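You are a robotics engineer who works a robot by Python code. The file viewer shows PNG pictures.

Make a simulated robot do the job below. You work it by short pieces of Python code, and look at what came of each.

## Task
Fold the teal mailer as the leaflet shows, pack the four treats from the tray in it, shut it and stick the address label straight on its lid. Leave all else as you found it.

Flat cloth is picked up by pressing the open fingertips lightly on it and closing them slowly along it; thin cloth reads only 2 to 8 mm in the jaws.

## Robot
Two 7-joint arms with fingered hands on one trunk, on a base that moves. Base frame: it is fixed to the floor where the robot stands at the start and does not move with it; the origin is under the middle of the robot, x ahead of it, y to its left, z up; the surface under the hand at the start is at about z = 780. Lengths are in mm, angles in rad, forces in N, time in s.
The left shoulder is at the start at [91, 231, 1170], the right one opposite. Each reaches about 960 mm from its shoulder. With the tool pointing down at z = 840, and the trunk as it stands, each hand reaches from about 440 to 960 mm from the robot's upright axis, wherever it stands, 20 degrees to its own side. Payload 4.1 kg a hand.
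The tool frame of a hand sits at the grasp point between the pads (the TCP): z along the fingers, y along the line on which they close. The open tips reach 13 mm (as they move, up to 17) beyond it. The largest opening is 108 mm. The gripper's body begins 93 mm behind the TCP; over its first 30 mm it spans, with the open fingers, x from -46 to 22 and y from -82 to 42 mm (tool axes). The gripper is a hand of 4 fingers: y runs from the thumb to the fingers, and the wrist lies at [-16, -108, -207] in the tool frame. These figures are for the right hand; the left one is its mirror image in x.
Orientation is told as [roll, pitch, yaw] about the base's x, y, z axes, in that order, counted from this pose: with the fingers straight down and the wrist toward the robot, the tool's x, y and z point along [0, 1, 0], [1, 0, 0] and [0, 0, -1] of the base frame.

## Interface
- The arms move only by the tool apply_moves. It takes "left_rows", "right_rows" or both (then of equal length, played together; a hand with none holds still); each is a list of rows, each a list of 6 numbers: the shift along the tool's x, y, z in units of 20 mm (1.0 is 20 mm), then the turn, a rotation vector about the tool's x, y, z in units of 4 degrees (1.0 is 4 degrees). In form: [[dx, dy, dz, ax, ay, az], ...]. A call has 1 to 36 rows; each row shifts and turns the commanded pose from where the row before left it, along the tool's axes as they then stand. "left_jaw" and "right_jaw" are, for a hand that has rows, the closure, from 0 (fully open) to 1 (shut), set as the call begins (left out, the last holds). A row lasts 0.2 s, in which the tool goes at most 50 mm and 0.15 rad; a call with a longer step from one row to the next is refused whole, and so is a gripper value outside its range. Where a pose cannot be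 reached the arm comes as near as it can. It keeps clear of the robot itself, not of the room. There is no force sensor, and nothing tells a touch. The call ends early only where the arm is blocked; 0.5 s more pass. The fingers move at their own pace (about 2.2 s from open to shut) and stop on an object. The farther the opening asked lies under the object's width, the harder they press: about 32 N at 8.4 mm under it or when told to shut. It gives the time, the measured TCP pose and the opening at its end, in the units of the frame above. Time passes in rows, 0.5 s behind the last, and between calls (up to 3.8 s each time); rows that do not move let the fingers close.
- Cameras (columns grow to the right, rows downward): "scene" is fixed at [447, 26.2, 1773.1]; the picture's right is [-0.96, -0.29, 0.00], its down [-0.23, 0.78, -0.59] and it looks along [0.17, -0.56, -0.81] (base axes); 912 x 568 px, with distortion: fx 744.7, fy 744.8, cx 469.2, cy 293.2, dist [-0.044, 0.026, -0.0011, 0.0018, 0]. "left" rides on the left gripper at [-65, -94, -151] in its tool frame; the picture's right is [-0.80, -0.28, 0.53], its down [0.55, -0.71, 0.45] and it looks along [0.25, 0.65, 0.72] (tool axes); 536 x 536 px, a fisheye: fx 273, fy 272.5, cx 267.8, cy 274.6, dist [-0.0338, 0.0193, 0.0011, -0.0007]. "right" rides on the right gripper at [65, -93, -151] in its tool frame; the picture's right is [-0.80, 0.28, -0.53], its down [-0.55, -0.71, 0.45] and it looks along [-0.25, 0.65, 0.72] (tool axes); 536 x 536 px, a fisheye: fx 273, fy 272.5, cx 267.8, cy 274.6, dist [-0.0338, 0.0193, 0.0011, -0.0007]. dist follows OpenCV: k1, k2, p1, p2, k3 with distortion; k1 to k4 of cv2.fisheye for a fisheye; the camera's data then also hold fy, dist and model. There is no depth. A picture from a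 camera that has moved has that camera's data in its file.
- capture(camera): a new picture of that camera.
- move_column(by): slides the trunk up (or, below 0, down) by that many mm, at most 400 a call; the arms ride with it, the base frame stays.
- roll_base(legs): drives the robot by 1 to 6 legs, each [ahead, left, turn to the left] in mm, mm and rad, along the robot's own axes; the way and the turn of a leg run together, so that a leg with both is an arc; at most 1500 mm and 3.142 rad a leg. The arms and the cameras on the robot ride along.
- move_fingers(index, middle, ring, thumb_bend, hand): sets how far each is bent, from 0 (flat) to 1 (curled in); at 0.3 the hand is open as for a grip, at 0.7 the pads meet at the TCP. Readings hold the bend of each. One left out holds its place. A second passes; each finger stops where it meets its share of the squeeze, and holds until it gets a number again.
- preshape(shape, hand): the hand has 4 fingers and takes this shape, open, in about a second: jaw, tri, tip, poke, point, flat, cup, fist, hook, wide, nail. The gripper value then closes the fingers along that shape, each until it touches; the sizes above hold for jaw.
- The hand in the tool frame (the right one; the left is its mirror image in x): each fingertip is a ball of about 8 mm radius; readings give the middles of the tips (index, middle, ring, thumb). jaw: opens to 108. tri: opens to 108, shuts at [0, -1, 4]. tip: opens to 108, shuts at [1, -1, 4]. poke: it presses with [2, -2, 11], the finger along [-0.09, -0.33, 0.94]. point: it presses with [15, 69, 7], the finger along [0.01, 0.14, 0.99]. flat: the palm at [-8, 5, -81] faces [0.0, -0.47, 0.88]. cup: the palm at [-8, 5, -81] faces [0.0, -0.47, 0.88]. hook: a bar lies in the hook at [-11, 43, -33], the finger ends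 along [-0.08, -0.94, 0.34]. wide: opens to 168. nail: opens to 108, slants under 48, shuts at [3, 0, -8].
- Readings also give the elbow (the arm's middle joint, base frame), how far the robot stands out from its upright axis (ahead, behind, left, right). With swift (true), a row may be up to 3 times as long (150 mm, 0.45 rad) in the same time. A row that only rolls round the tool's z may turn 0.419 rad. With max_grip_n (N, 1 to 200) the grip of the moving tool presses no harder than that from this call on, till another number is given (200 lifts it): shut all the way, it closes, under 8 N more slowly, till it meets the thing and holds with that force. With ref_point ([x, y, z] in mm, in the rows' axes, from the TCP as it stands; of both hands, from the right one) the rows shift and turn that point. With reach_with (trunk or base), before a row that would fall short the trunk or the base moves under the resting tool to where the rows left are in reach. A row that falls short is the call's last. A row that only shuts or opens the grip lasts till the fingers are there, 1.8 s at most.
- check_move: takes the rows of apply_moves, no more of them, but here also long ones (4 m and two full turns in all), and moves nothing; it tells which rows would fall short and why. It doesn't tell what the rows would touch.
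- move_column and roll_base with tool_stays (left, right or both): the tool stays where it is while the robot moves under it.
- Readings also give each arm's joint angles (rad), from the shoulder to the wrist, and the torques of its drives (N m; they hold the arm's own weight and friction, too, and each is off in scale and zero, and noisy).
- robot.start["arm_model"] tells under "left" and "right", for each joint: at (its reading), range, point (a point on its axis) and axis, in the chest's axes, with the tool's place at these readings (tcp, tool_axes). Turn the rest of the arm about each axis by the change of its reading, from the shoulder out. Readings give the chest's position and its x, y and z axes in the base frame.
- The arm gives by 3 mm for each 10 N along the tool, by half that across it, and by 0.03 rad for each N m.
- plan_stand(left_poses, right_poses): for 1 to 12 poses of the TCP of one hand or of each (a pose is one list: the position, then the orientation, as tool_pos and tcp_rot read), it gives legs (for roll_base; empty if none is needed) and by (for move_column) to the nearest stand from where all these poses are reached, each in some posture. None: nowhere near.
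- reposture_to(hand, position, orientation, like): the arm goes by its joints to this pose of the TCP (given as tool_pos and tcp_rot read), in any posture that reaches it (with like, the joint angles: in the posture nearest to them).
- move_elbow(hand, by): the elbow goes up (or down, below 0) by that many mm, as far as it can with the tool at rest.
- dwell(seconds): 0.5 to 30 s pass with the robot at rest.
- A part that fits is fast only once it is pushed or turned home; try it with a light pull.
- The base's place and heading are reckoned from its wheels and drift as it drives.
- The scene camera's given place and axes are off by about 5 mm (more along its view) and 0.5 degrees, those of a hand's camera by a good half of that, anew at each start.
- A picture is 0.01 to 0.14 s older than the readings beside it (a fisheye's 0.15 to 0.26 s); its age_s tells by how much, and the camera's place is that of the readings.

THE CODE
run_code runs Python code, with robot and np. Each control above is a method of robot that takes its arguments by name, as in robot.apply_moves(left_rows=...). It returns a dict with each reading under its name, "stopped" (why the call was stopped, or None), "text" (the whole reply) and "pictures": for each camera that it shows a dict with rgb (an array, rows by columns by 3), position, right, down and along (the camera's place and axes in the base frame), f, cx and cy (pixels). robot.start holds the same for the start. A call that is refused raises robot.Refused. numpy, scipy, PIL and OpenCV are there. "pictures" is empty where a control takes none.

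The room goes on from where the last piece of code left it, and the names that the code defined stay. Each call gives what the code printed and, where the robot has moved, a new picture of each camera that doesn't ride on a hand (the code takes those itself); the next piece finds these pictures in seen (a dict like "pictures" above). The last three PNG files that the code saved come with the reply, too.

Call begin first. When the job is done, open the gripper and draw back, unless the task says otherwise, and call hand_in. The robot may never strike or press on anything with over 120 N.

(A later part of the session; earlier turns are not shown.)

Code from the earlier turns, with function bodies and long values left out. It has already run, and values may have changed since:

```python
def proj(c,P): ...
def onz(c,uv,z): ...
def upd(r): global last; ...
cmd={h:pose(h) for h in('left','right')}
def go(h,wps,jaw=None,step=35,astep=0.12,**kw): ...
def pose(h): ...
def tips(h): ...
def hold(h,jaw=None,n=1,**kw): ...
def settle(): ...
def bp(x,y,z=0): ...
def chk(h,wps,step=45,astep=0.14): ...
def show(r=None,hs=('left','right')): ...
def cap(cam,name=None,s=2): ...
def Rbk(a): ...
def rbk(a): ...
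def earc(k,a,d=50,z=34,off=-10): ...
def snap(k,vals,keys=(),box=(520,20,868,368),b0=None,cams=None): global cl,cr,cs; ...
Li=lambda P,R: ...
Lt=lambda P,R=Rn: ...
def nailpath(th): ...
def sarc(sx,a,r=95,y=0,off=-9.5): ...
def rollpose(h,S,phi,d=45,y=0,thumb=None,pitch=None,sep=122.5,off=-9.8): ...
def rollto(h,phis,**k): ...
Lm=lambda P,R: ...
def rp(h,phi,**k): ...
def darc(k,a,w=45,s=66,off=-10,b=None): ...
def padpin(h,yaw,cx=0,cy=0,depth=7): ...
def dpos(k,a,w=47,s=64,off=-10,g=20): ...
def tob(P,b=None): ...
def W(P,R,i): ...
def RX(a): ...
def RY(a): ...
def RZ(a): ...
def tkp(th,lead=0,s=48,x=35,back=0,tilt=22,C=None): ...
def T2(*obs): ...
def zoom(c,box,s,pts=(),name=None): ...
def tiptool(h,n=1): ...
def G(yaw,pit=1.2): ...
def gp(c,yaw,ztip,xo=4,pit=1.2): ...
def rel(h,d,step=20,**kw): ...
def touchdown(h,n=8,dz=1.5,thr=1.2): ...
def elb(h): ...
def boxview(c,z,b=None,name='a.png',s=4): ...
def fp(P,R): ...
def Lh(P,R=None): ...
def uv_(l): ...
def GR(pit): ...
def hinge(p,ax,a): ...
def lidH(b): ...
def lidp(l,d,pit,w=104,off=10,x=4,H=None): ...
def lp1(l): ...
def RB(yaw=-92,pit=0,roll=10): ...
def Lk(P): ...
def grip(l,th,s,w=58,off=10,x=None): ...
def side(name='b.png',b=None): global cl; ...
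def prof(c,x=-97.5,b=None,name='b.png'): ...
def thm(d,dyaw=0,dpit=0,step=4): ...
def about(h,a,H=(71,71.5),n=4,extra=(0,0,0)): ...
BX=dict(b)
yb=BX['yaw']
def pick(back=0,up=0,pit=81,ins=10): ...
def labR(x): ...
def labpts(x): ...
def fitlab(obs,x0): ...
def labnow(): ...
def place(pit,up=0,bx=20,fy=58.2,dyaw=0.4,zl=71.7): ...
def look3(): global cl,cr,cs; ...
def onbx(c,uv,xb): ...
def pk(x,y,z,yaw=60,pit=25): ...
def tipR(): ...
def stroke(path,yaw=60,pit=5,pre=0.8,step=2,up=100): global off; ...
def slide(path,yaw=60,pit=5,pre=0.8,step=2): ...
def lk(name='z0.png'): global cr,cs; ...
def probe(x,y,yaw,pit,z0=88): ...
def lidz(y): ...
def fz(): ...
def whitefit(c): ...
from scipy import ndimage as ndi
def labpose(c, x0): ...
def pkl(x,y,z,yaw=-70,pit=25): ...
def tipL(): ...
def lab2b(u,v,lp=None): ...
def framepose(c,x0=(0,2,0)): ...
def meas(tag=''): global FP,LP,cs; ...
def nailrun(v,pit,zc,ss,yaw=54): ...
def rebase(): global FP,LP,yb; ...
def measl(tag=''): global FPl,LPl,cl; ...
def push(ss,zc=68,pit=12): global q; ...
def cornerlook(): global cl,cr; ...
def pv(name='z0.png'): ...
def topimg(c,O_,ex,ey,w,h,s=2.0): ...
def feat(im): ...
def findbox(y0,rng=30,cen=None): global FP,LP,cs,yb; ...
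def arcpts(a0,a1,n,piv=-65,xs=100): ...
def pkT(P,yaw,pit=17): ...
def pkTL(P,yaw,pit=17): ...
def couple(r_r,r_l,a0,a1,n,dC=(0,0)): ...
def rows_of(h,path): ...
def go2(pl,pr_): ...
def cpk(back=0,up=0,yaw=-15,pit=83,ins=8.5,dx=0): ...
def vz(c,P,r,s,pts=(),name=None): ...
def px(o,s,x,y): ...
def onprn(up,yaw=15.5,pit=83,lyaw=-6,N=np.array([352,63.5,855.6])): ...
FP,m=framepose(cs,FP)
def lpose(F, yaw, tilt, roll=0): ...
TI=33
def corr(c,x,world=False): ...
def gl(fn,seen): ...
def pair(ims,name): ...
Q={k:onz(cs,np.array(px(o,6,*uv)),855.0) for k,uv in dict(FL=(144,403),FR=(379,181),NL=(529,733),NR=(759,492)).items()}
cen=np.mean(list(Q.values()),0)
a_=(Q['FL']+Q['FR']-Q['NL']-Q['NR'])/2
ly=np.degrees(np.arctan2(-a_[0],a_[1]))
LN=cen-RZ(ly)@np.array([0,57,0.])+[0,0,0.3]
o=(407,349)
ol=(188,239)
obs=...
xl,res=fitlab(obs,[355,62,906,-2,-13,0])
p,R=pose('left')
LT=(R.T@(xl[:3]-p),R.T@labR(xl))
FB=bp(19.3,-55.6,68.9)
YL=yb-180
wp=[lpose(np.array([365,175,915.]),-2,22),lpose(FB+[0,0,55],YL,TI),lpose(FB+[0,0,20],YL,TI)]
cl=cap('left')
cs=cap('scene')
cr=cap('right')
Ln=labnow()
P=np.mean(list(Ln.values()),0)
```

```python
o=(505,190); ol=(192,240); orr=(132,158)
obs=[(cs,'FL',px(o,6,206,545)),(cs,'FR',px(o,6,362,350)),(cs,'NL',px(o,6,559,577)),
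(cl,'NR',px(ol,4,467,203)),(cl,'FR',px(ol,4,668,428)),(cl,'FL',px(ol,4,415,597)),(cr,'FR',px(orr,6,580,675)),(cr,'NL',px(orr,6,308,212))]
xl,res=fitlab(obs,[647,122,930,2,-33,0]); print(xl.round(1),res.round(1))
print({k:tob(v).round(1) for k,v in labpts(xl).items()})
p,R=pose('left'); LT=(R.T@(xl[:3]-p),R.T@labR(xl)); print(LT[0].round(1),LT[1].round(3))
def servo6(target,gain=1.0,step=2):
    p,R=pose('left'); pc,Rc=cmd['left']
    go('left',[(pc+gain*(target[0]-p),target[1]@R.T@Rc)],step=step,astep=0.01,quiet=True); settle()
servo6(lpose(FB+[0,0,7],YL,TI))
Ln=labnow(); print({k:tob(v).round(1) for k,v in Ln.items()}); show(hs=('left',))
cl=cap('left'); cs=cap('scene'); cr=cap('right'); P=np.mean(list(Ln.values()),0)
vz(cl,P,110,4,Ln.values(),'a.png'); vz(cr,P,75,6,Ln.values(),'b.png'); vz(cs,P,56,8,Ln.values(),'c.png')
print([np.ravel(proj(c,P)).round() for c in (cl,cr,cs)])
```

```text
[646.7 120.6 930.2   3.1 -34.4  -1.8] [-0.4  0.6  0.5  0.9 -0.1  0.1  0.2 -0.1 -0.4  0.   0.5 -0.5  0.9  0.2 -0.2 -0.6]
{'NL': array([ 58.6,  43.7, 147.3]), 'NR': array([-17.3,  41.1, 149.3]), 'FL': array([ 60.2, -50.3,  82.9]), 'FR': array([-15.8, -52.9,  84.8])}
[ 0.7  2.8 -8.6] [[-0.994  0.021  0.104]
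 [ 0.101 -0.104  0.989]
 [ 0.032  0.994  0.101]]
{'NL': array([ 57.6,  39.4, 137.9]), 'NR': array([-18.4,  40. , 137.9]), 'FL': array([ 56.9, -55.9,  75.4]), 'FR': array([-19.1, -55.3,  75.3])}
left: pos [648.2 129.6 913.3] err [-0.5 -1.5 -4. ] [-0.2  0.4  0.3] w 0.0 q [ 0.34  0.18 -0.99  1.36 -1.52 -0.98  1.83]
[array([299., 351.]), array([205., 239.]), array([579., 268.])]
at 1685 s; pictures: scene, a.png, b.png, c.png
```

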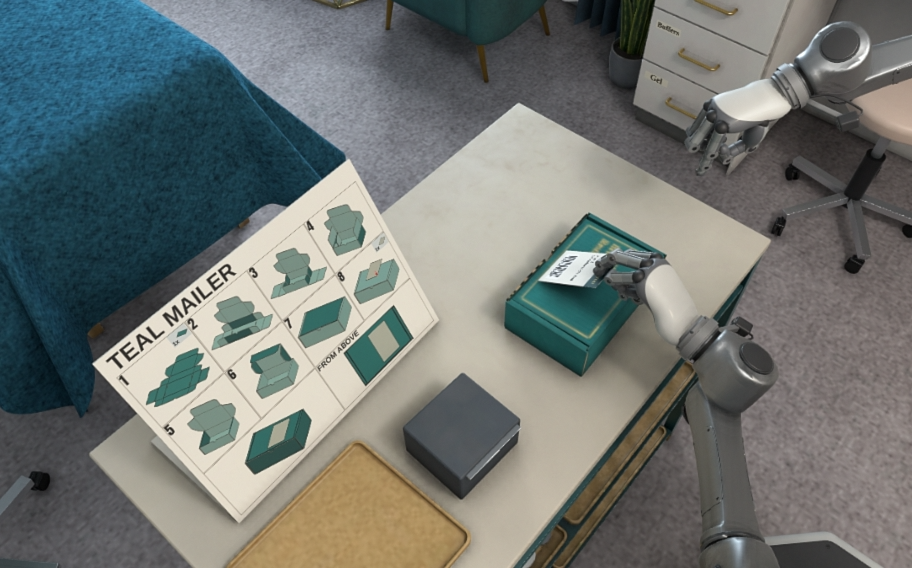

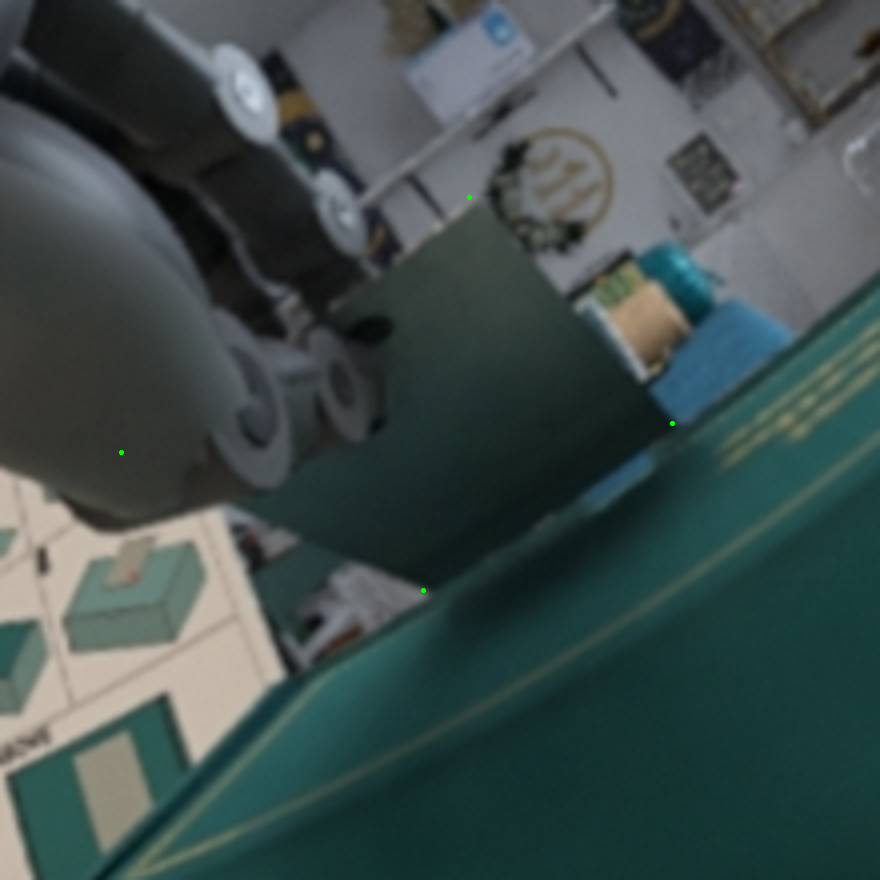

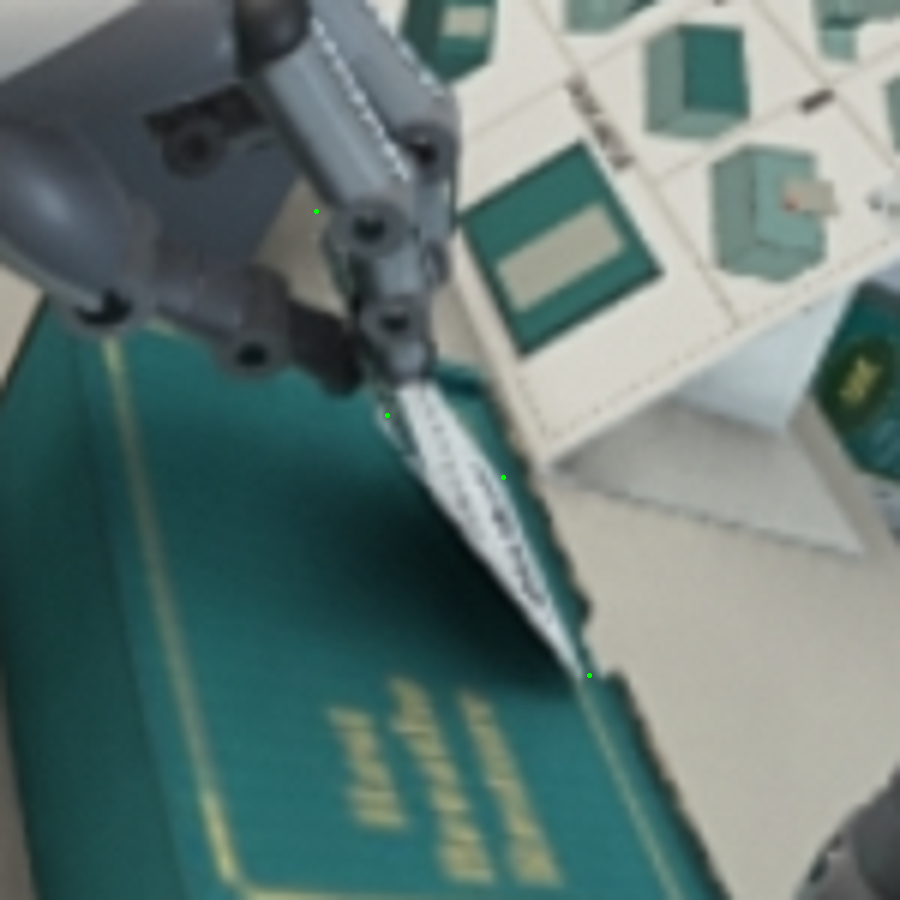

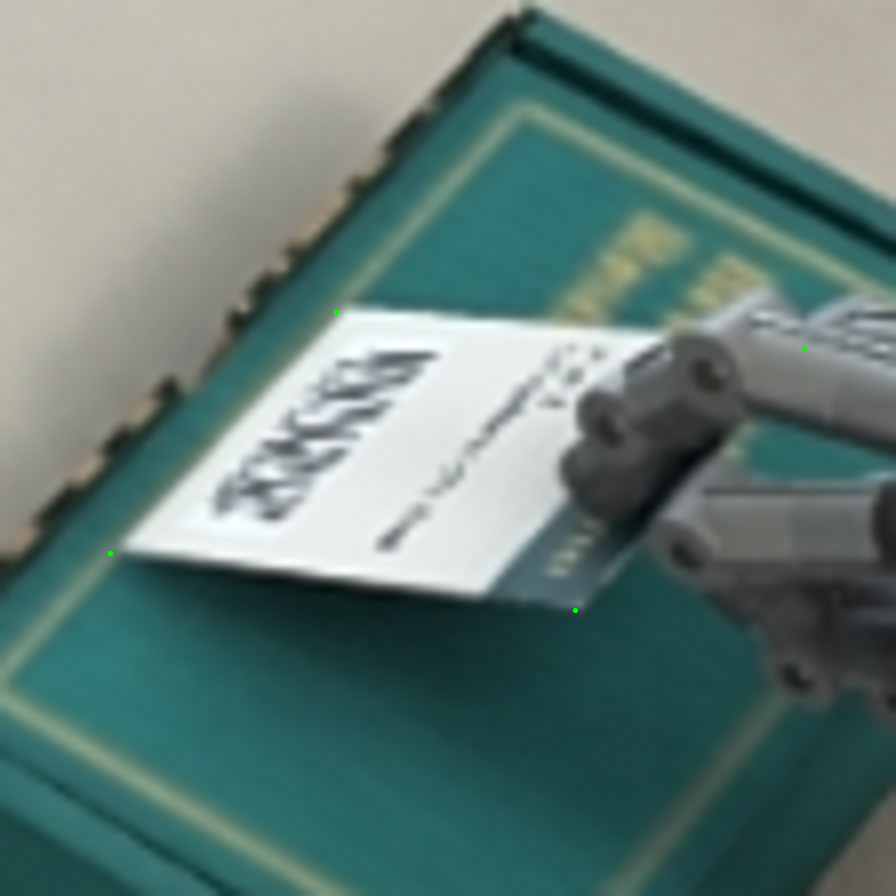

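```python
p,R=cmd['left']; go('left',[(p+[0,0,-6.5],R)],step=1.5); settle()
Ln=labnow(); print({k:tob(v).round(1) for k,v in Ln.items()})
def edgefit(c):
    # far (barcode) edge of the label on the lid plane: y at x, by brightness step
    img=np.asarray(c['rgb']).astype(float)[...,2]; out=[]
    for x in np.linspace(-12,50,14):
        s=np.linspace(-64,-50,57); uv=np.array([np.ravel(proj(c,bp(x,y,70.3+0.03*y))) for y in s])
        v=ndi.map_coordinates(img,[uv[:,1],uv[:,0]],order=1)
        m=(v[-6:].max()+np.median(v[:20]))/2; i=np.where(v>m)[0].min()
        out.append((x,s[i]-0.25*(v[i]-m)/(v[i]-v[i-1])))
    out=np.array(out); k=np.polyfit(out[:,0]-19,out[:,1],1)
    return round(k[1],2),round(np.degrees(np.arctan(k[0])),2),round(np.std(out[:,1]-np.polyval(k,out[:,0]-19)),2)
cl=cap('left'); cs=cap('scene'); cr=cap('right'); P=np.mean(list(Ln.values()),0)
print(edgefit(cs),framepose(cs,FP))
vz(cl,P,110,4,Ln.values(),'a.png'); vz(cr,P,75,6,Ln.values(),'b.png'); boxview(cs,68.7,BX,'c.png',4)
```

```text
left: pos [648.2 129.8 907.4] err [-0.5 -1.3 -3.4] [-0.2  0.4  0.3] w 0.0 q [ 0.34  0.18 -1.    1.34 -1.53 -0.99  1.85]
{'NL': array([ 57.6,  39.1, 132. ]), 'NR': array([-18.4,  39.7, 132. ]), 'FL': array([ 56.9, -56.2,  69.5]), 'FR': array([-19.1, -55.6,  69.4])}
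(np.float64(-56.32), np.float64(-0.83), np.float64(0.1)) (array([ 0.05244689,  1.48382155, -0.07851712]), 34)
at 1687 s; pictures: scene, a.png, b.png, c.png
```

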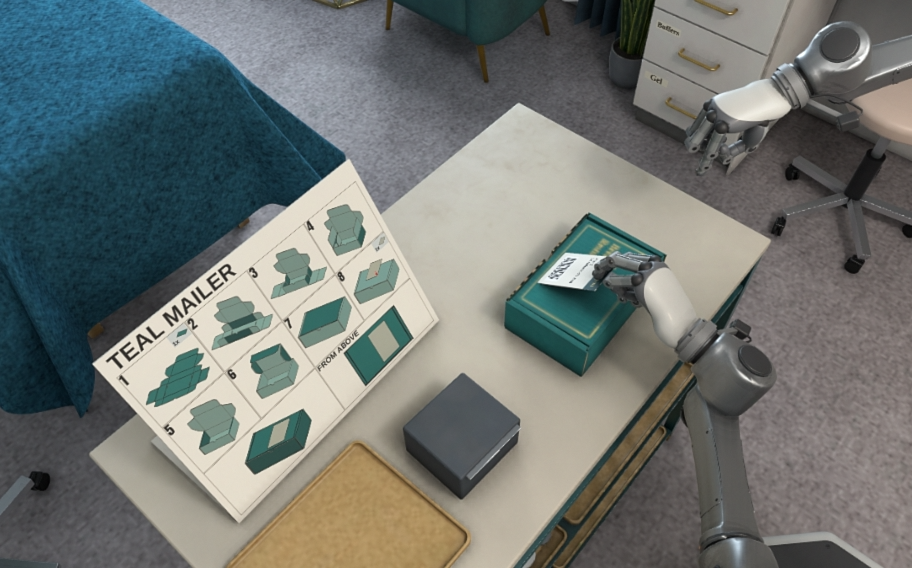

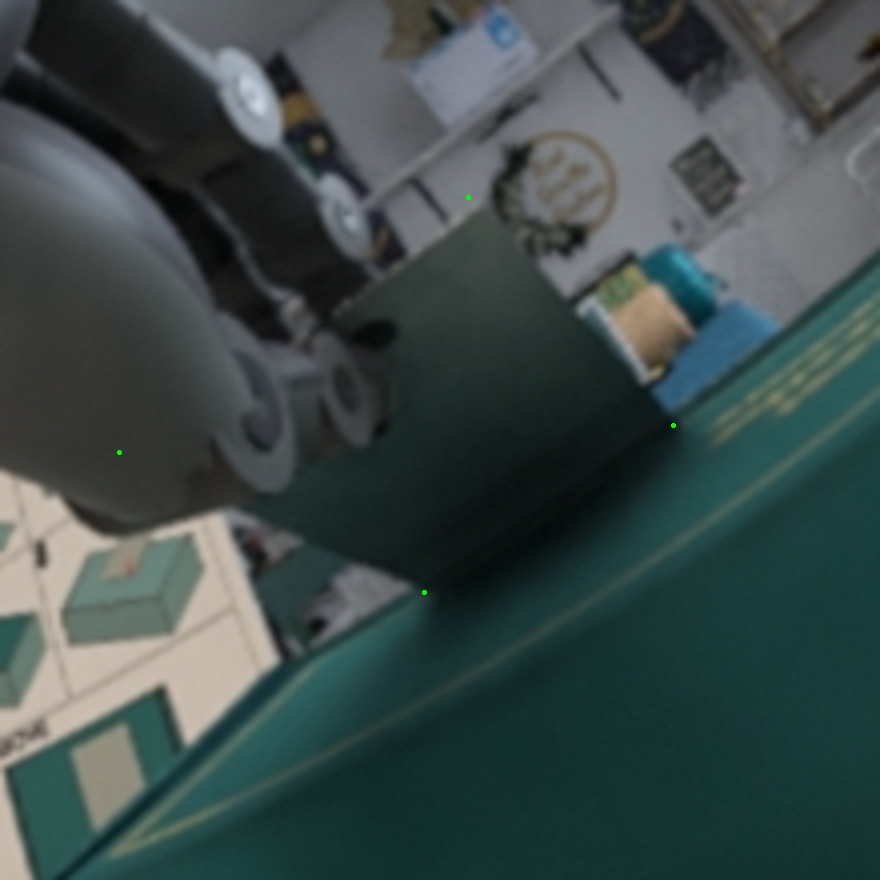

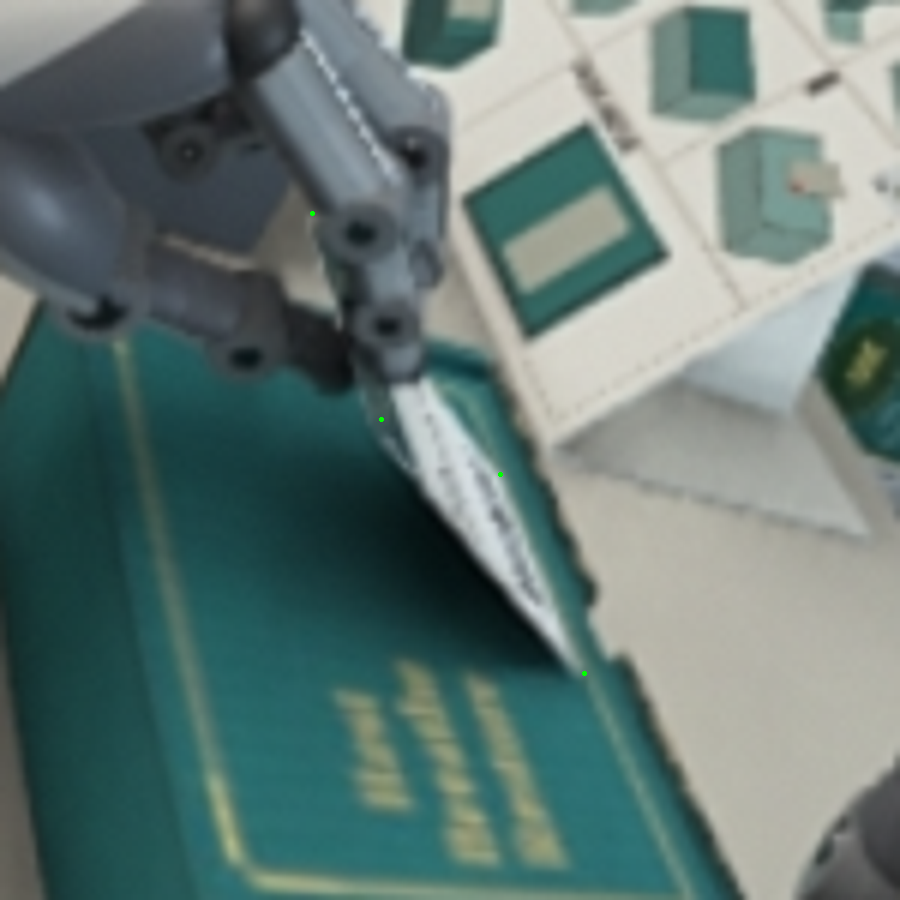

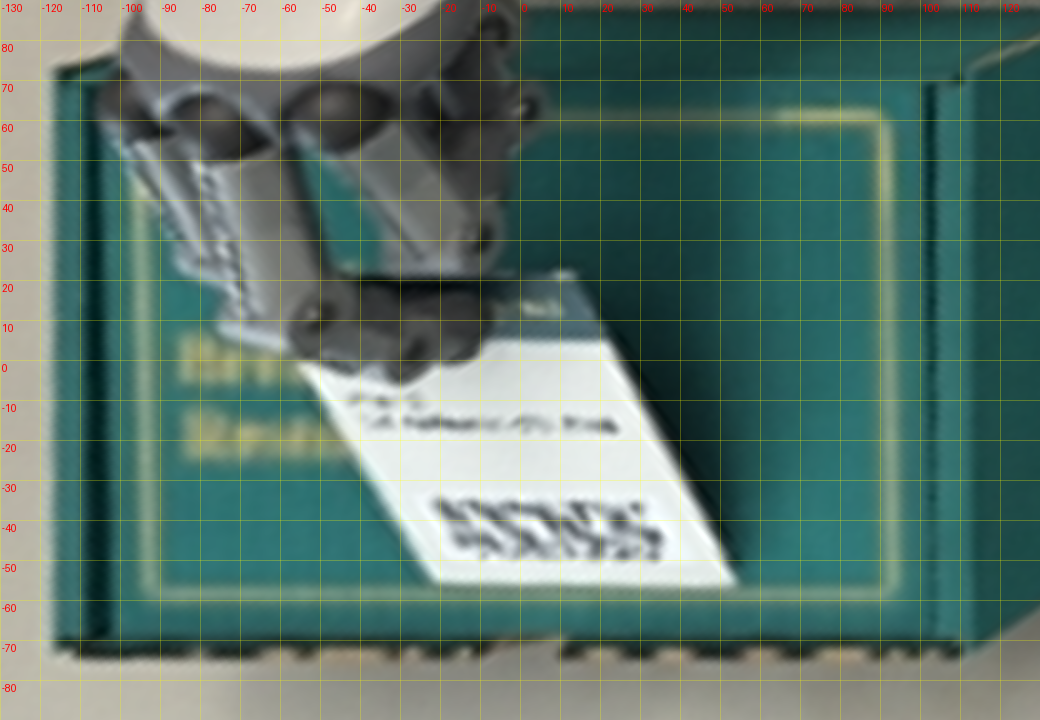

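```python
p,R=cmd['left']; go('left',[(p+[-1.5,-0.3,0],R),(p+[-1.5,-0.5,-1.5],R)],step=1); settle()
Ln=labnow(); print({k:tob(v).round(1) for k,v in Ln.items()})
cl=cap('left'); cs=cap('scene'); cr=cap('right'); P=np.mean(list(Ln.values()),0)
print(edgefit(cs),framepose(cs,FP))
vz(cl,P,110,4,Ln.values(),'a.png'); vz(cr,P,75,6,Ln.values(),'b.png'); boxview(cs,68.7,BX,'c.png',4)
```

```text
left: pos [645.5 129.2 906.7] err [-1.7 -1.4 -2.6] [-0.2  0.4  0.3] w 0.0 q [ 0.34  0.18 -1.    1.34 -1.53 -0.99  1.86]
{'NL': array([ 60.3,  39.7, 131.3]), 'NR': array([-15.7,  40.3, 131.3]), 'FL': array([ 59.6, -55.6,  68.8]), 'FR': array([-16.4, -55. ,  68.7])}
(np.float64(-56.08), np.float64(-1.18), np.float64(0.13)) (array([ 0.04931558,  1.48994722, -0.08184069]), 35)
at 1689 s; pictures: scene, a.png, b.png, c.png
```

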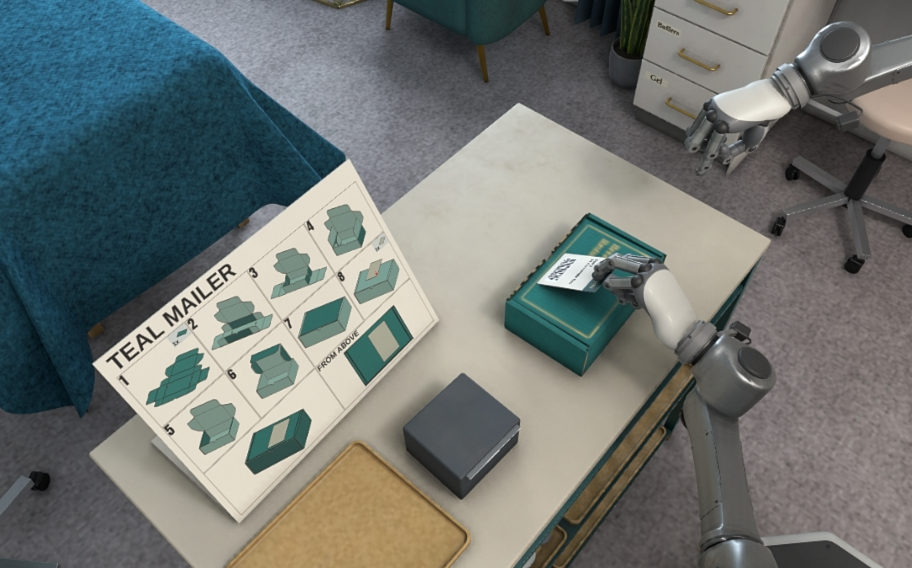

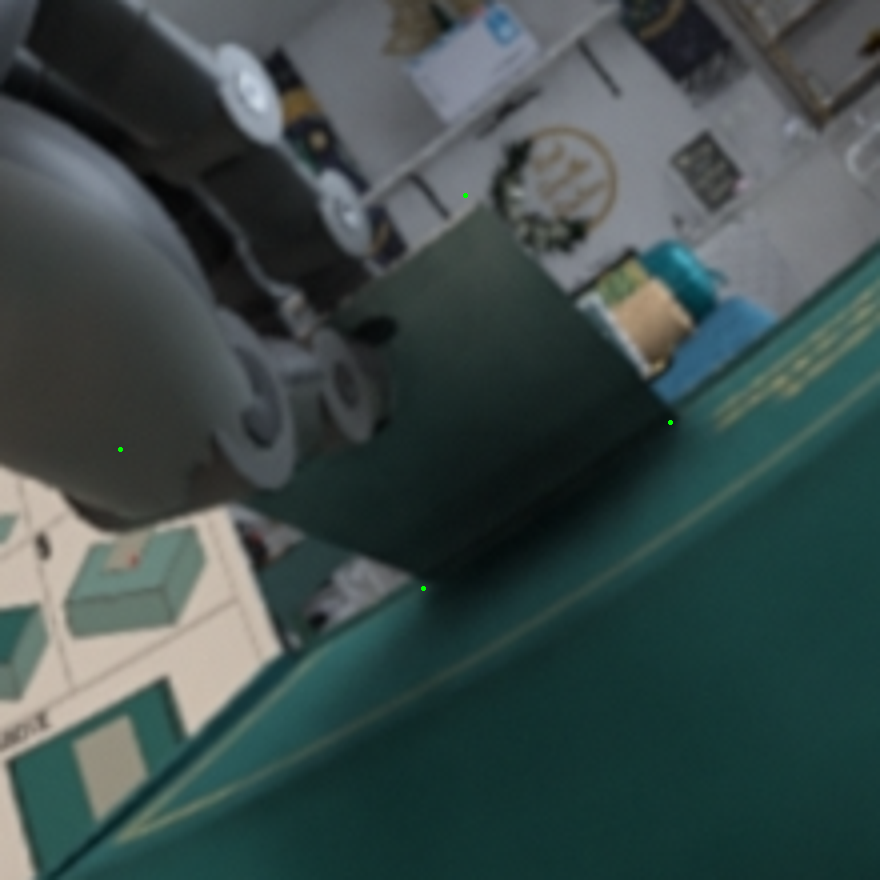

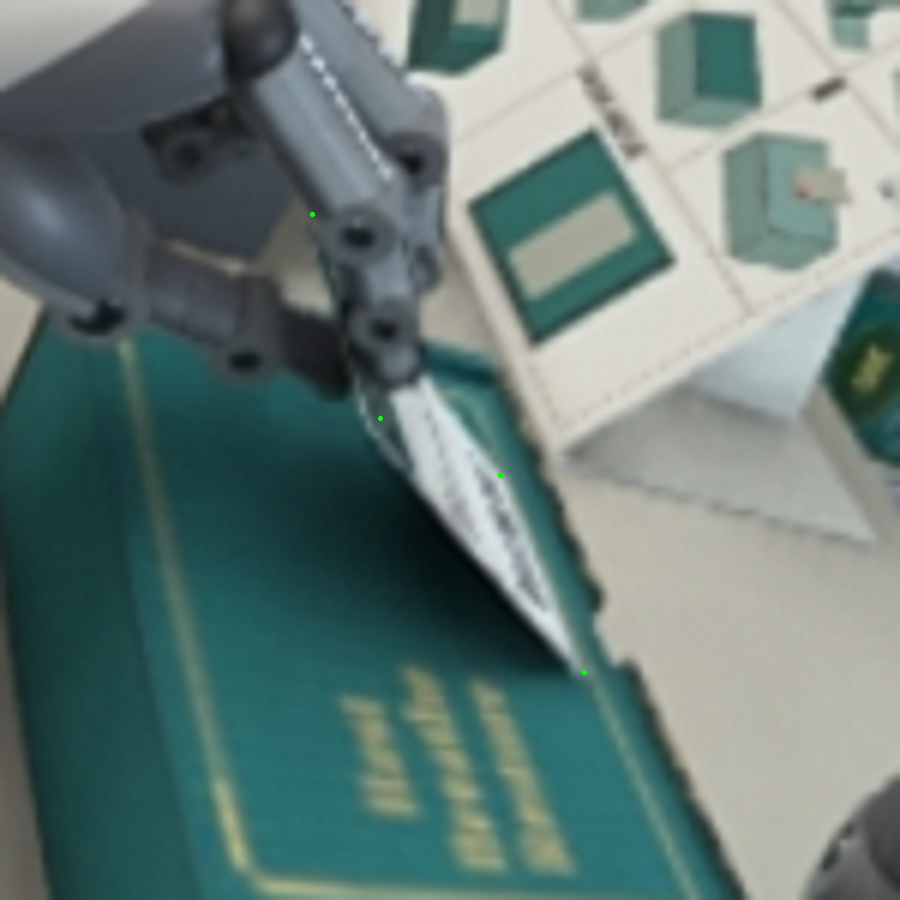

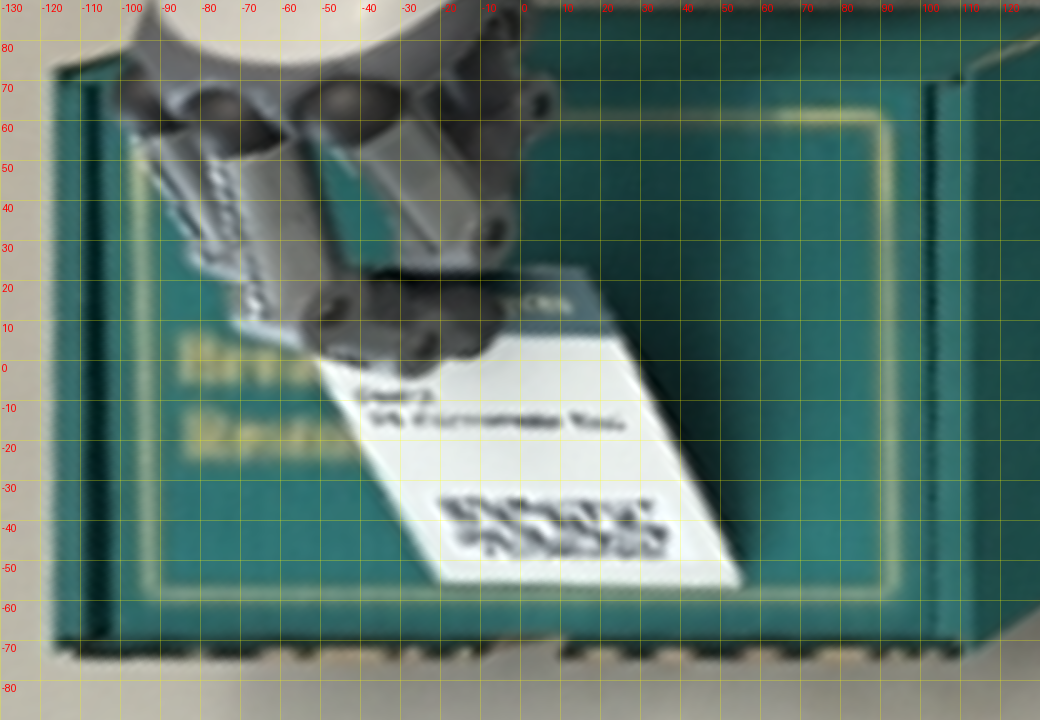

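```python
p,R=cmd['left']; go('left',[(p+[0,0,4.5],R)],step=1.5,quiet=True); settle()
cs=cap('scene'); print('lifted',edgefit(cs))
p,R=cmd['left']; piv=bp(18,-56,73); Rz_=RZ(1.0)
p2=piv+Rz_@(p-piv)+np.array([-1.2,0,0]); go('left',[(p2,Rz_@R)],step=1,astep=0.006,quiet=True); settle()
cs=cap('scene'); print('turned',edgefit(cs))
go('left',[(p2+[0,0,-4.5],Rz_@R)],step=1.5); settle()
Ln=labnow(); print({k:tob(v).round(1) for k,v in Ln.items()})
cs=cap('scene'); print(edgefit(cs),framepose(cs,FP)); boxview(cs,68.7,BX,'c.png',4)
```

```text
lifted (np.float64(-55.68), np.float64(-0.87), np.float64(0.11))
turned (np.float64(-56.31), np.float64(0.54), np.float64(0.09))
left: pos [646.6 130.9 904.5] err [-0.9  0.3 -4.8] [0.  0.1 0.3] w 0.0 q [ 0.34  0.17 -0.99  1.32 -1.54 -1.    1.86]
{'NL': array([ 59. ,  38.8, 128.9]), 'NR': array([-17. ,  38. , 129.2]), 'FL': array([ 59.7, -56.7,  66.7]), 'FR': array([-16.3, -57.5,  67. ])}
(np.float64(-58.87), np.float64(0.84), np.float64(0.3)) (array([ 0.05572849,  1.47784336, -0.08154462]), 34)
at 1695 s; pictures: scene, c.png
```

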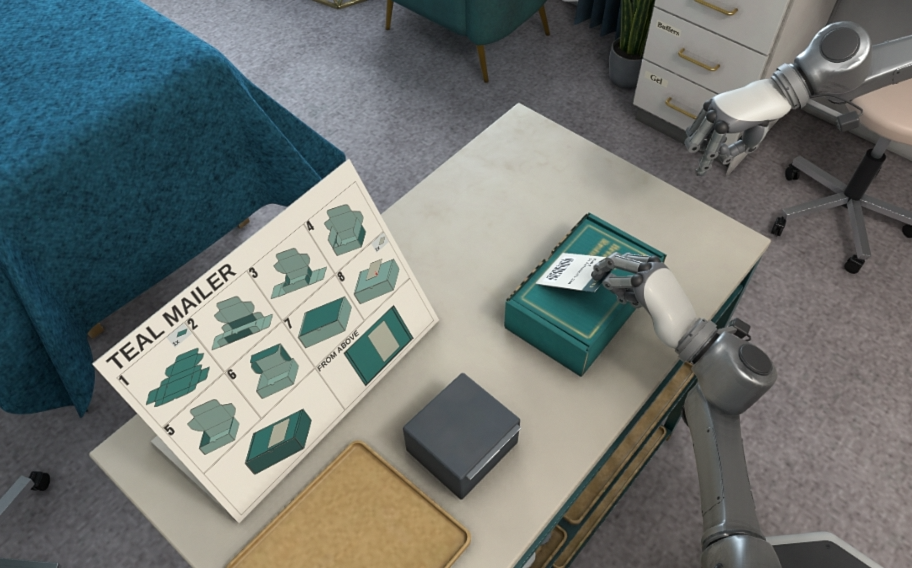

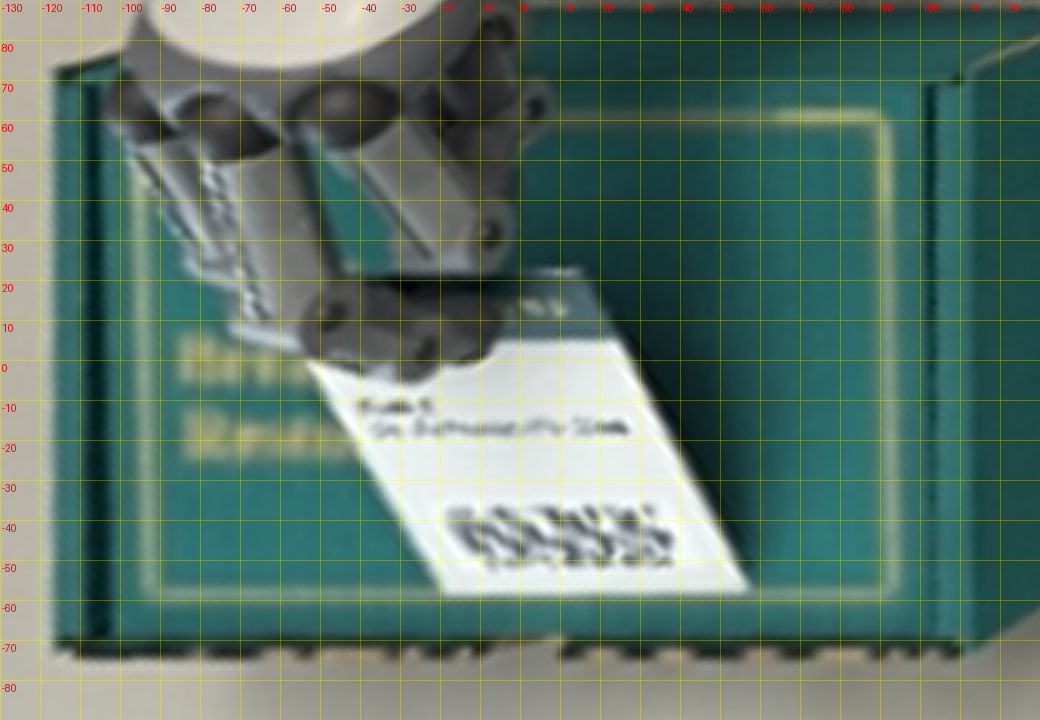

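```python
p,R=cmd['left']; go('left',[(p+[0,-1.5,2.0],R)],step=1); settle()
Ln=labnow(); print({k:tob(v).round(1) for k,v in Ln.items()})
cs=cap('scene'); print(edgefit(cs),framepose(cs,FP)); boxview(cs,68.7,BX,'c.png',4)
```

```text
left: pos [646.6 129.6 906.1] err [-1.   0.4 -5.2] [0.  0.1 0.3] w 0.0 q [ 0.34  0.17 -0.99  1.33 -1.54 -1.    1.85]
{'NL': array([ 59.1,  40.1, 130.5]), 'NR': array([-16.9,  39.3, 130.8]), 'FL': array([ 59.9, -55.4,  68.3]), 'FR': array([-16.1, -56.2,  68.6])}
(np.float64(-56.86), np.float64(0.45), np.float64(0.13)) (array([ 0.05842843,  1.4835952 , -0.06897607]), 34)
at 1696 s; pictures: scene, c.png
```

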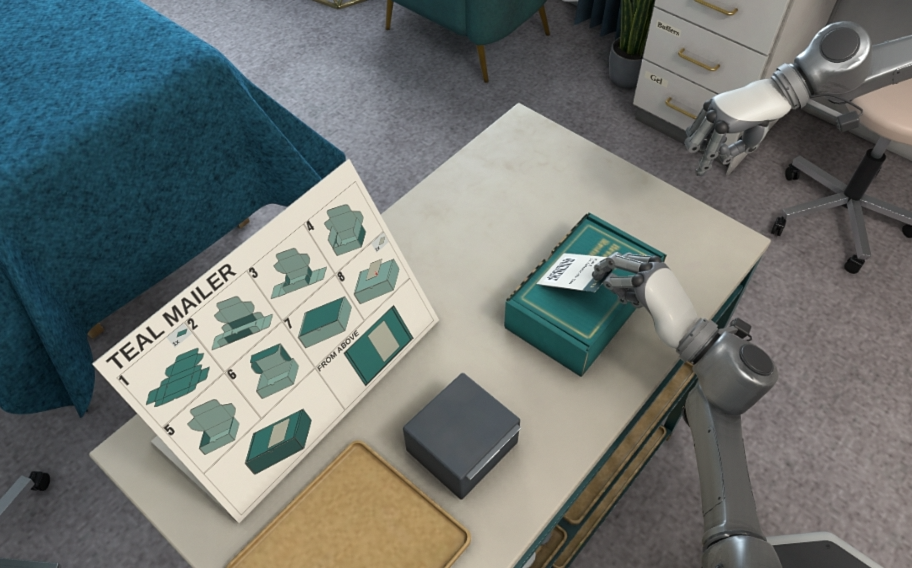

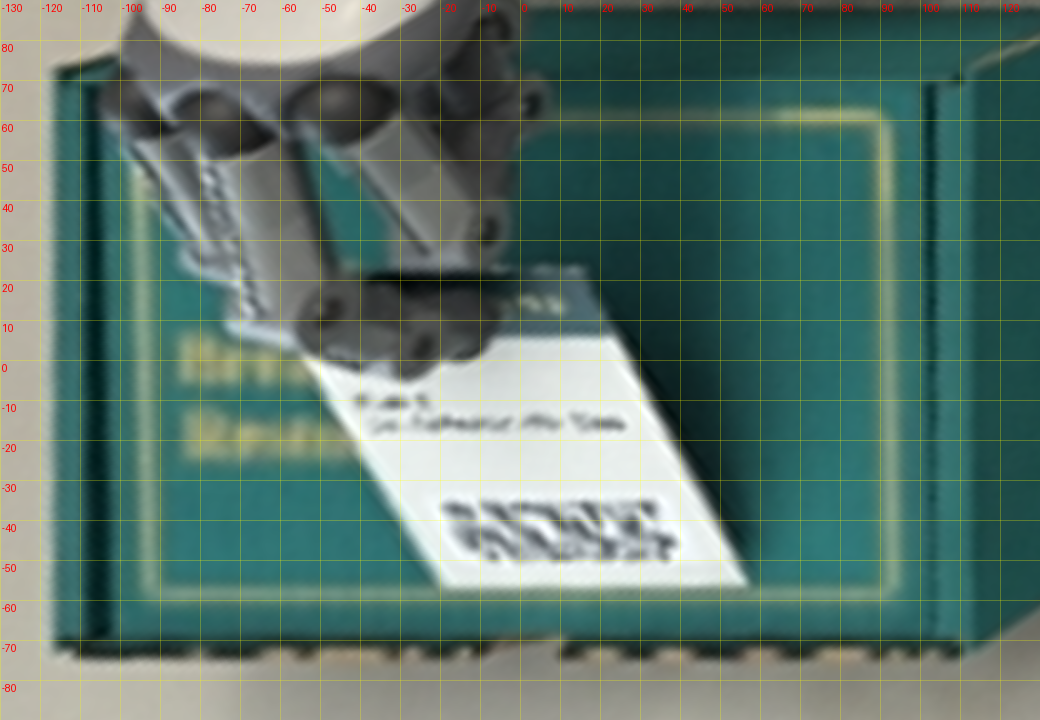

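```python
upd(robot.move_fingers(index=0.55,middle=0.55,hand='left')); settle()
print(tiptool('left').round(1))
cs=cap('scene'); cr=cap('right'); print(edgefit(cs),framepose(cs,FP)); boxview(cs,68.7,BX,'c.png',4); vz(cr,P,75,6,Ln.values(),'b.png')
```

```text
[[ -8.2  25.5   3.4]
 [  9.4  26.4   3.8]
 [ 27.5  -4.8 -70.6]
 [ -0.6  -6.3   2.2]]
(np.float64(-56.92), np.float64(-0.32), np.float64(0.09)) (array([ 0.02136794,  1.48142277, -0.07331527]), 31)
at 1698 s; pictures: scene, c.png, b.png
```

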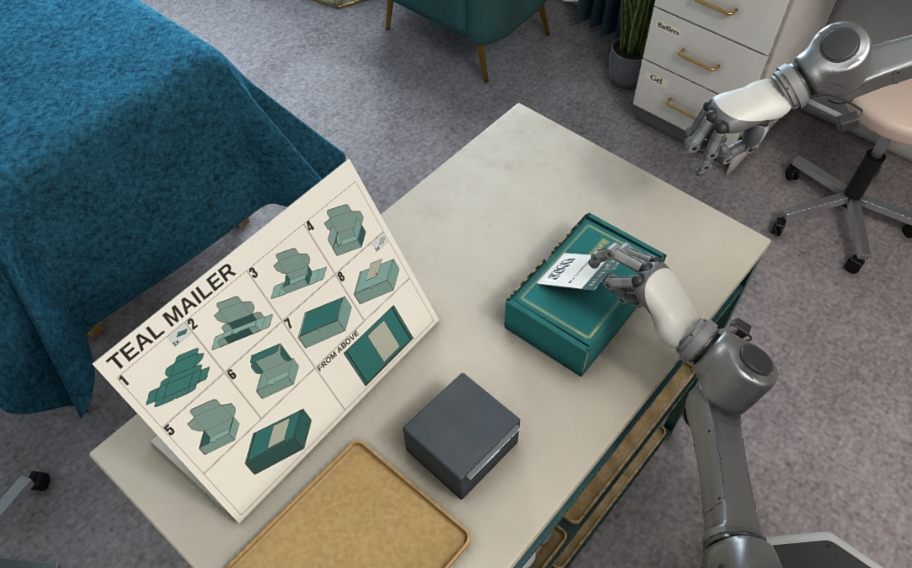

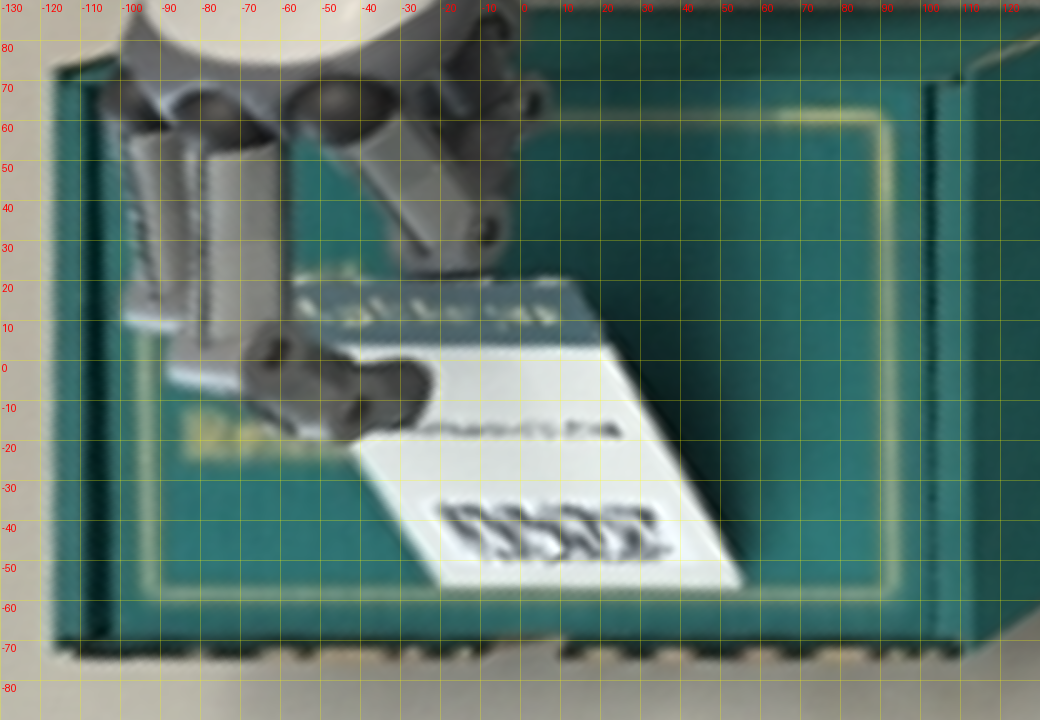

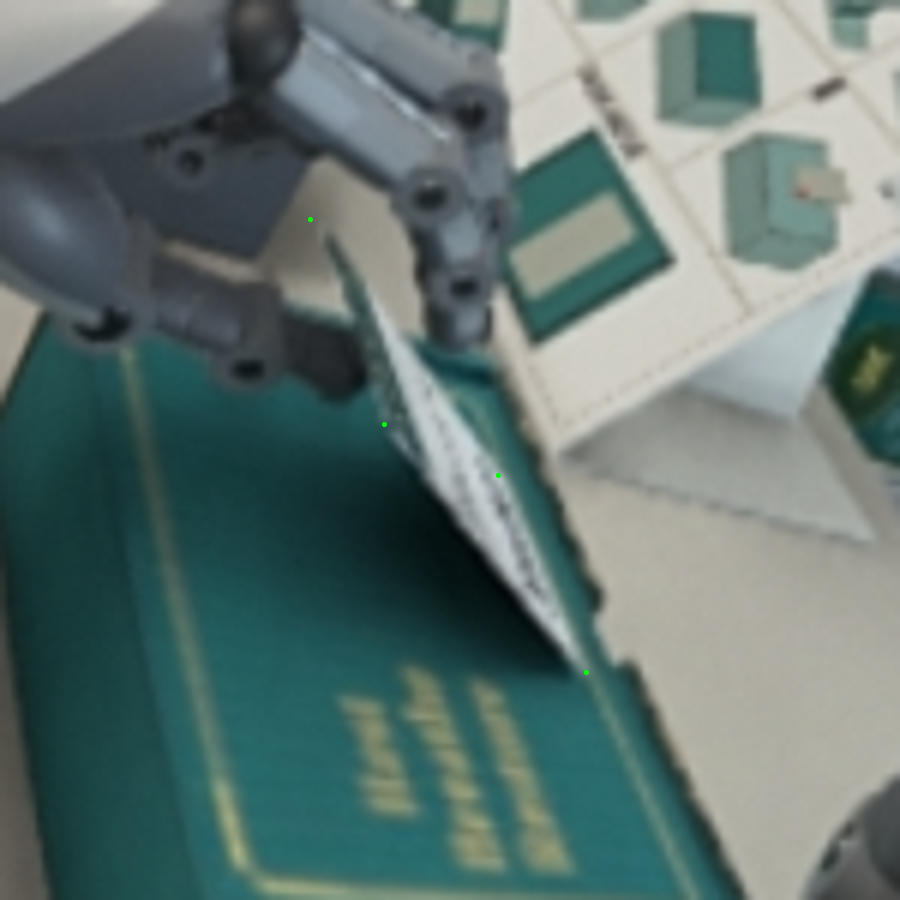

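```python
dr=-(RZ(YL)@RX(-TI))@np.array([0,1,0.]); p0_,R0_=cmd['left']
go('left',[(p0_+6*dr,R0_)],step=2); settle()
cs=cap('scene'); print(edgefit(cs),framepose(cs,FP)); boxview(cs,68.7,BX,'c.png',4)
```

```text
left: pos [646.6 123.6 911. ] err [-1.1 -0.5 -3.6] [0.1 0.1 0.3] w 19.9 q [ 0.33  0.17 -0.99  1.36 -1.53 -1.    1.83]
(np.float64(-56.89), np.float64(-0.13), np.float64(0.1)) (array([ 0.02696974,  1.48077784, -0.05707294]), 31)
at 1700 s; pictures: scene, c.png
```

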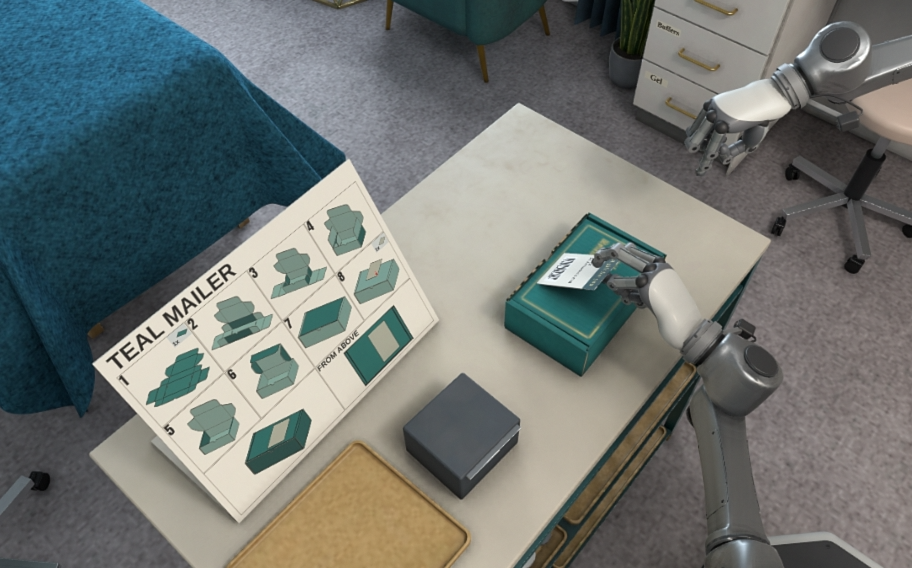

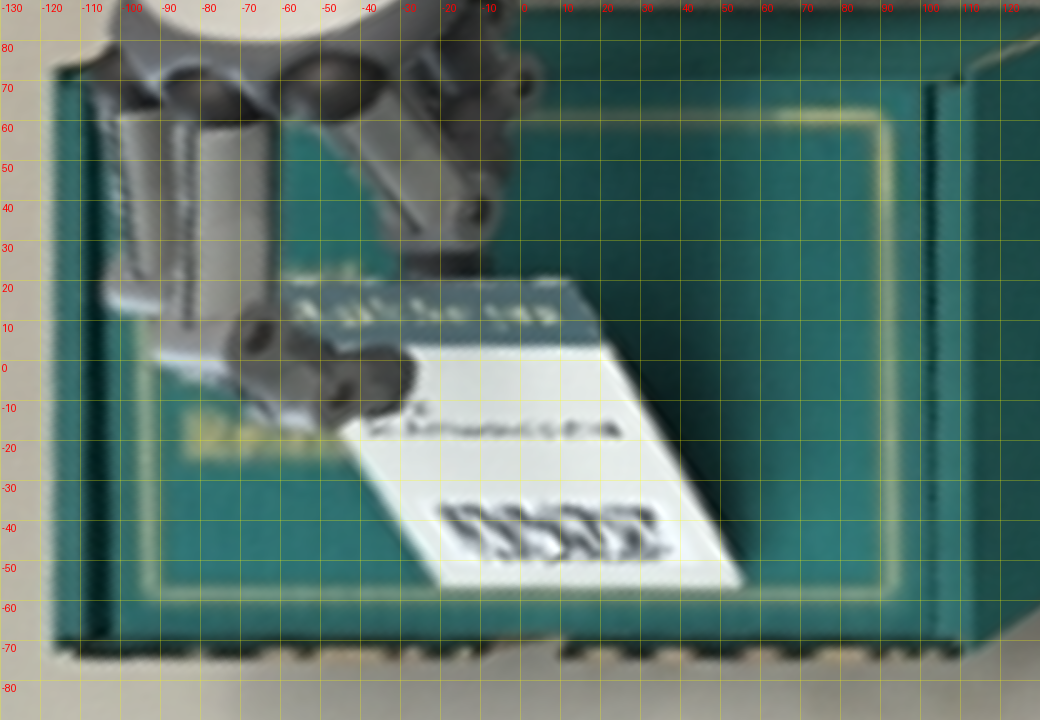

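```python
go('left',[(p0_+32*dr,R0_)],step=3); settle()
go('left',[(p0_+32*dr+np.array([-20,-70,25]),R0_)],step=15,quiet=True); settle()
LP=np.array([18.5,0.5,0.]); meas('laid'); boxview(cs,70.3,BX,'c.png',4)
cr=cap('right'); vz(cr,bp(0,0,70),110,4,(),'b.png')
```

```text
left: pos [648.  100.7 925.6] err [-0.6 -1.6 -3.1] [-0.   0.2  0.4] w 19.9 q [ 0.28  0.18 -1.    1.45 -1.52 -1.01  1.75]
laid tip [-189.8   63.4  190. ] inlab [-211.2   63.1] label rel lid [19.32 -7.67] -1.77 44 lid [ 0.04  1.34 -0.03] 45
at 1705 s; pictures: scene, s0.png, c.png, b.png
```

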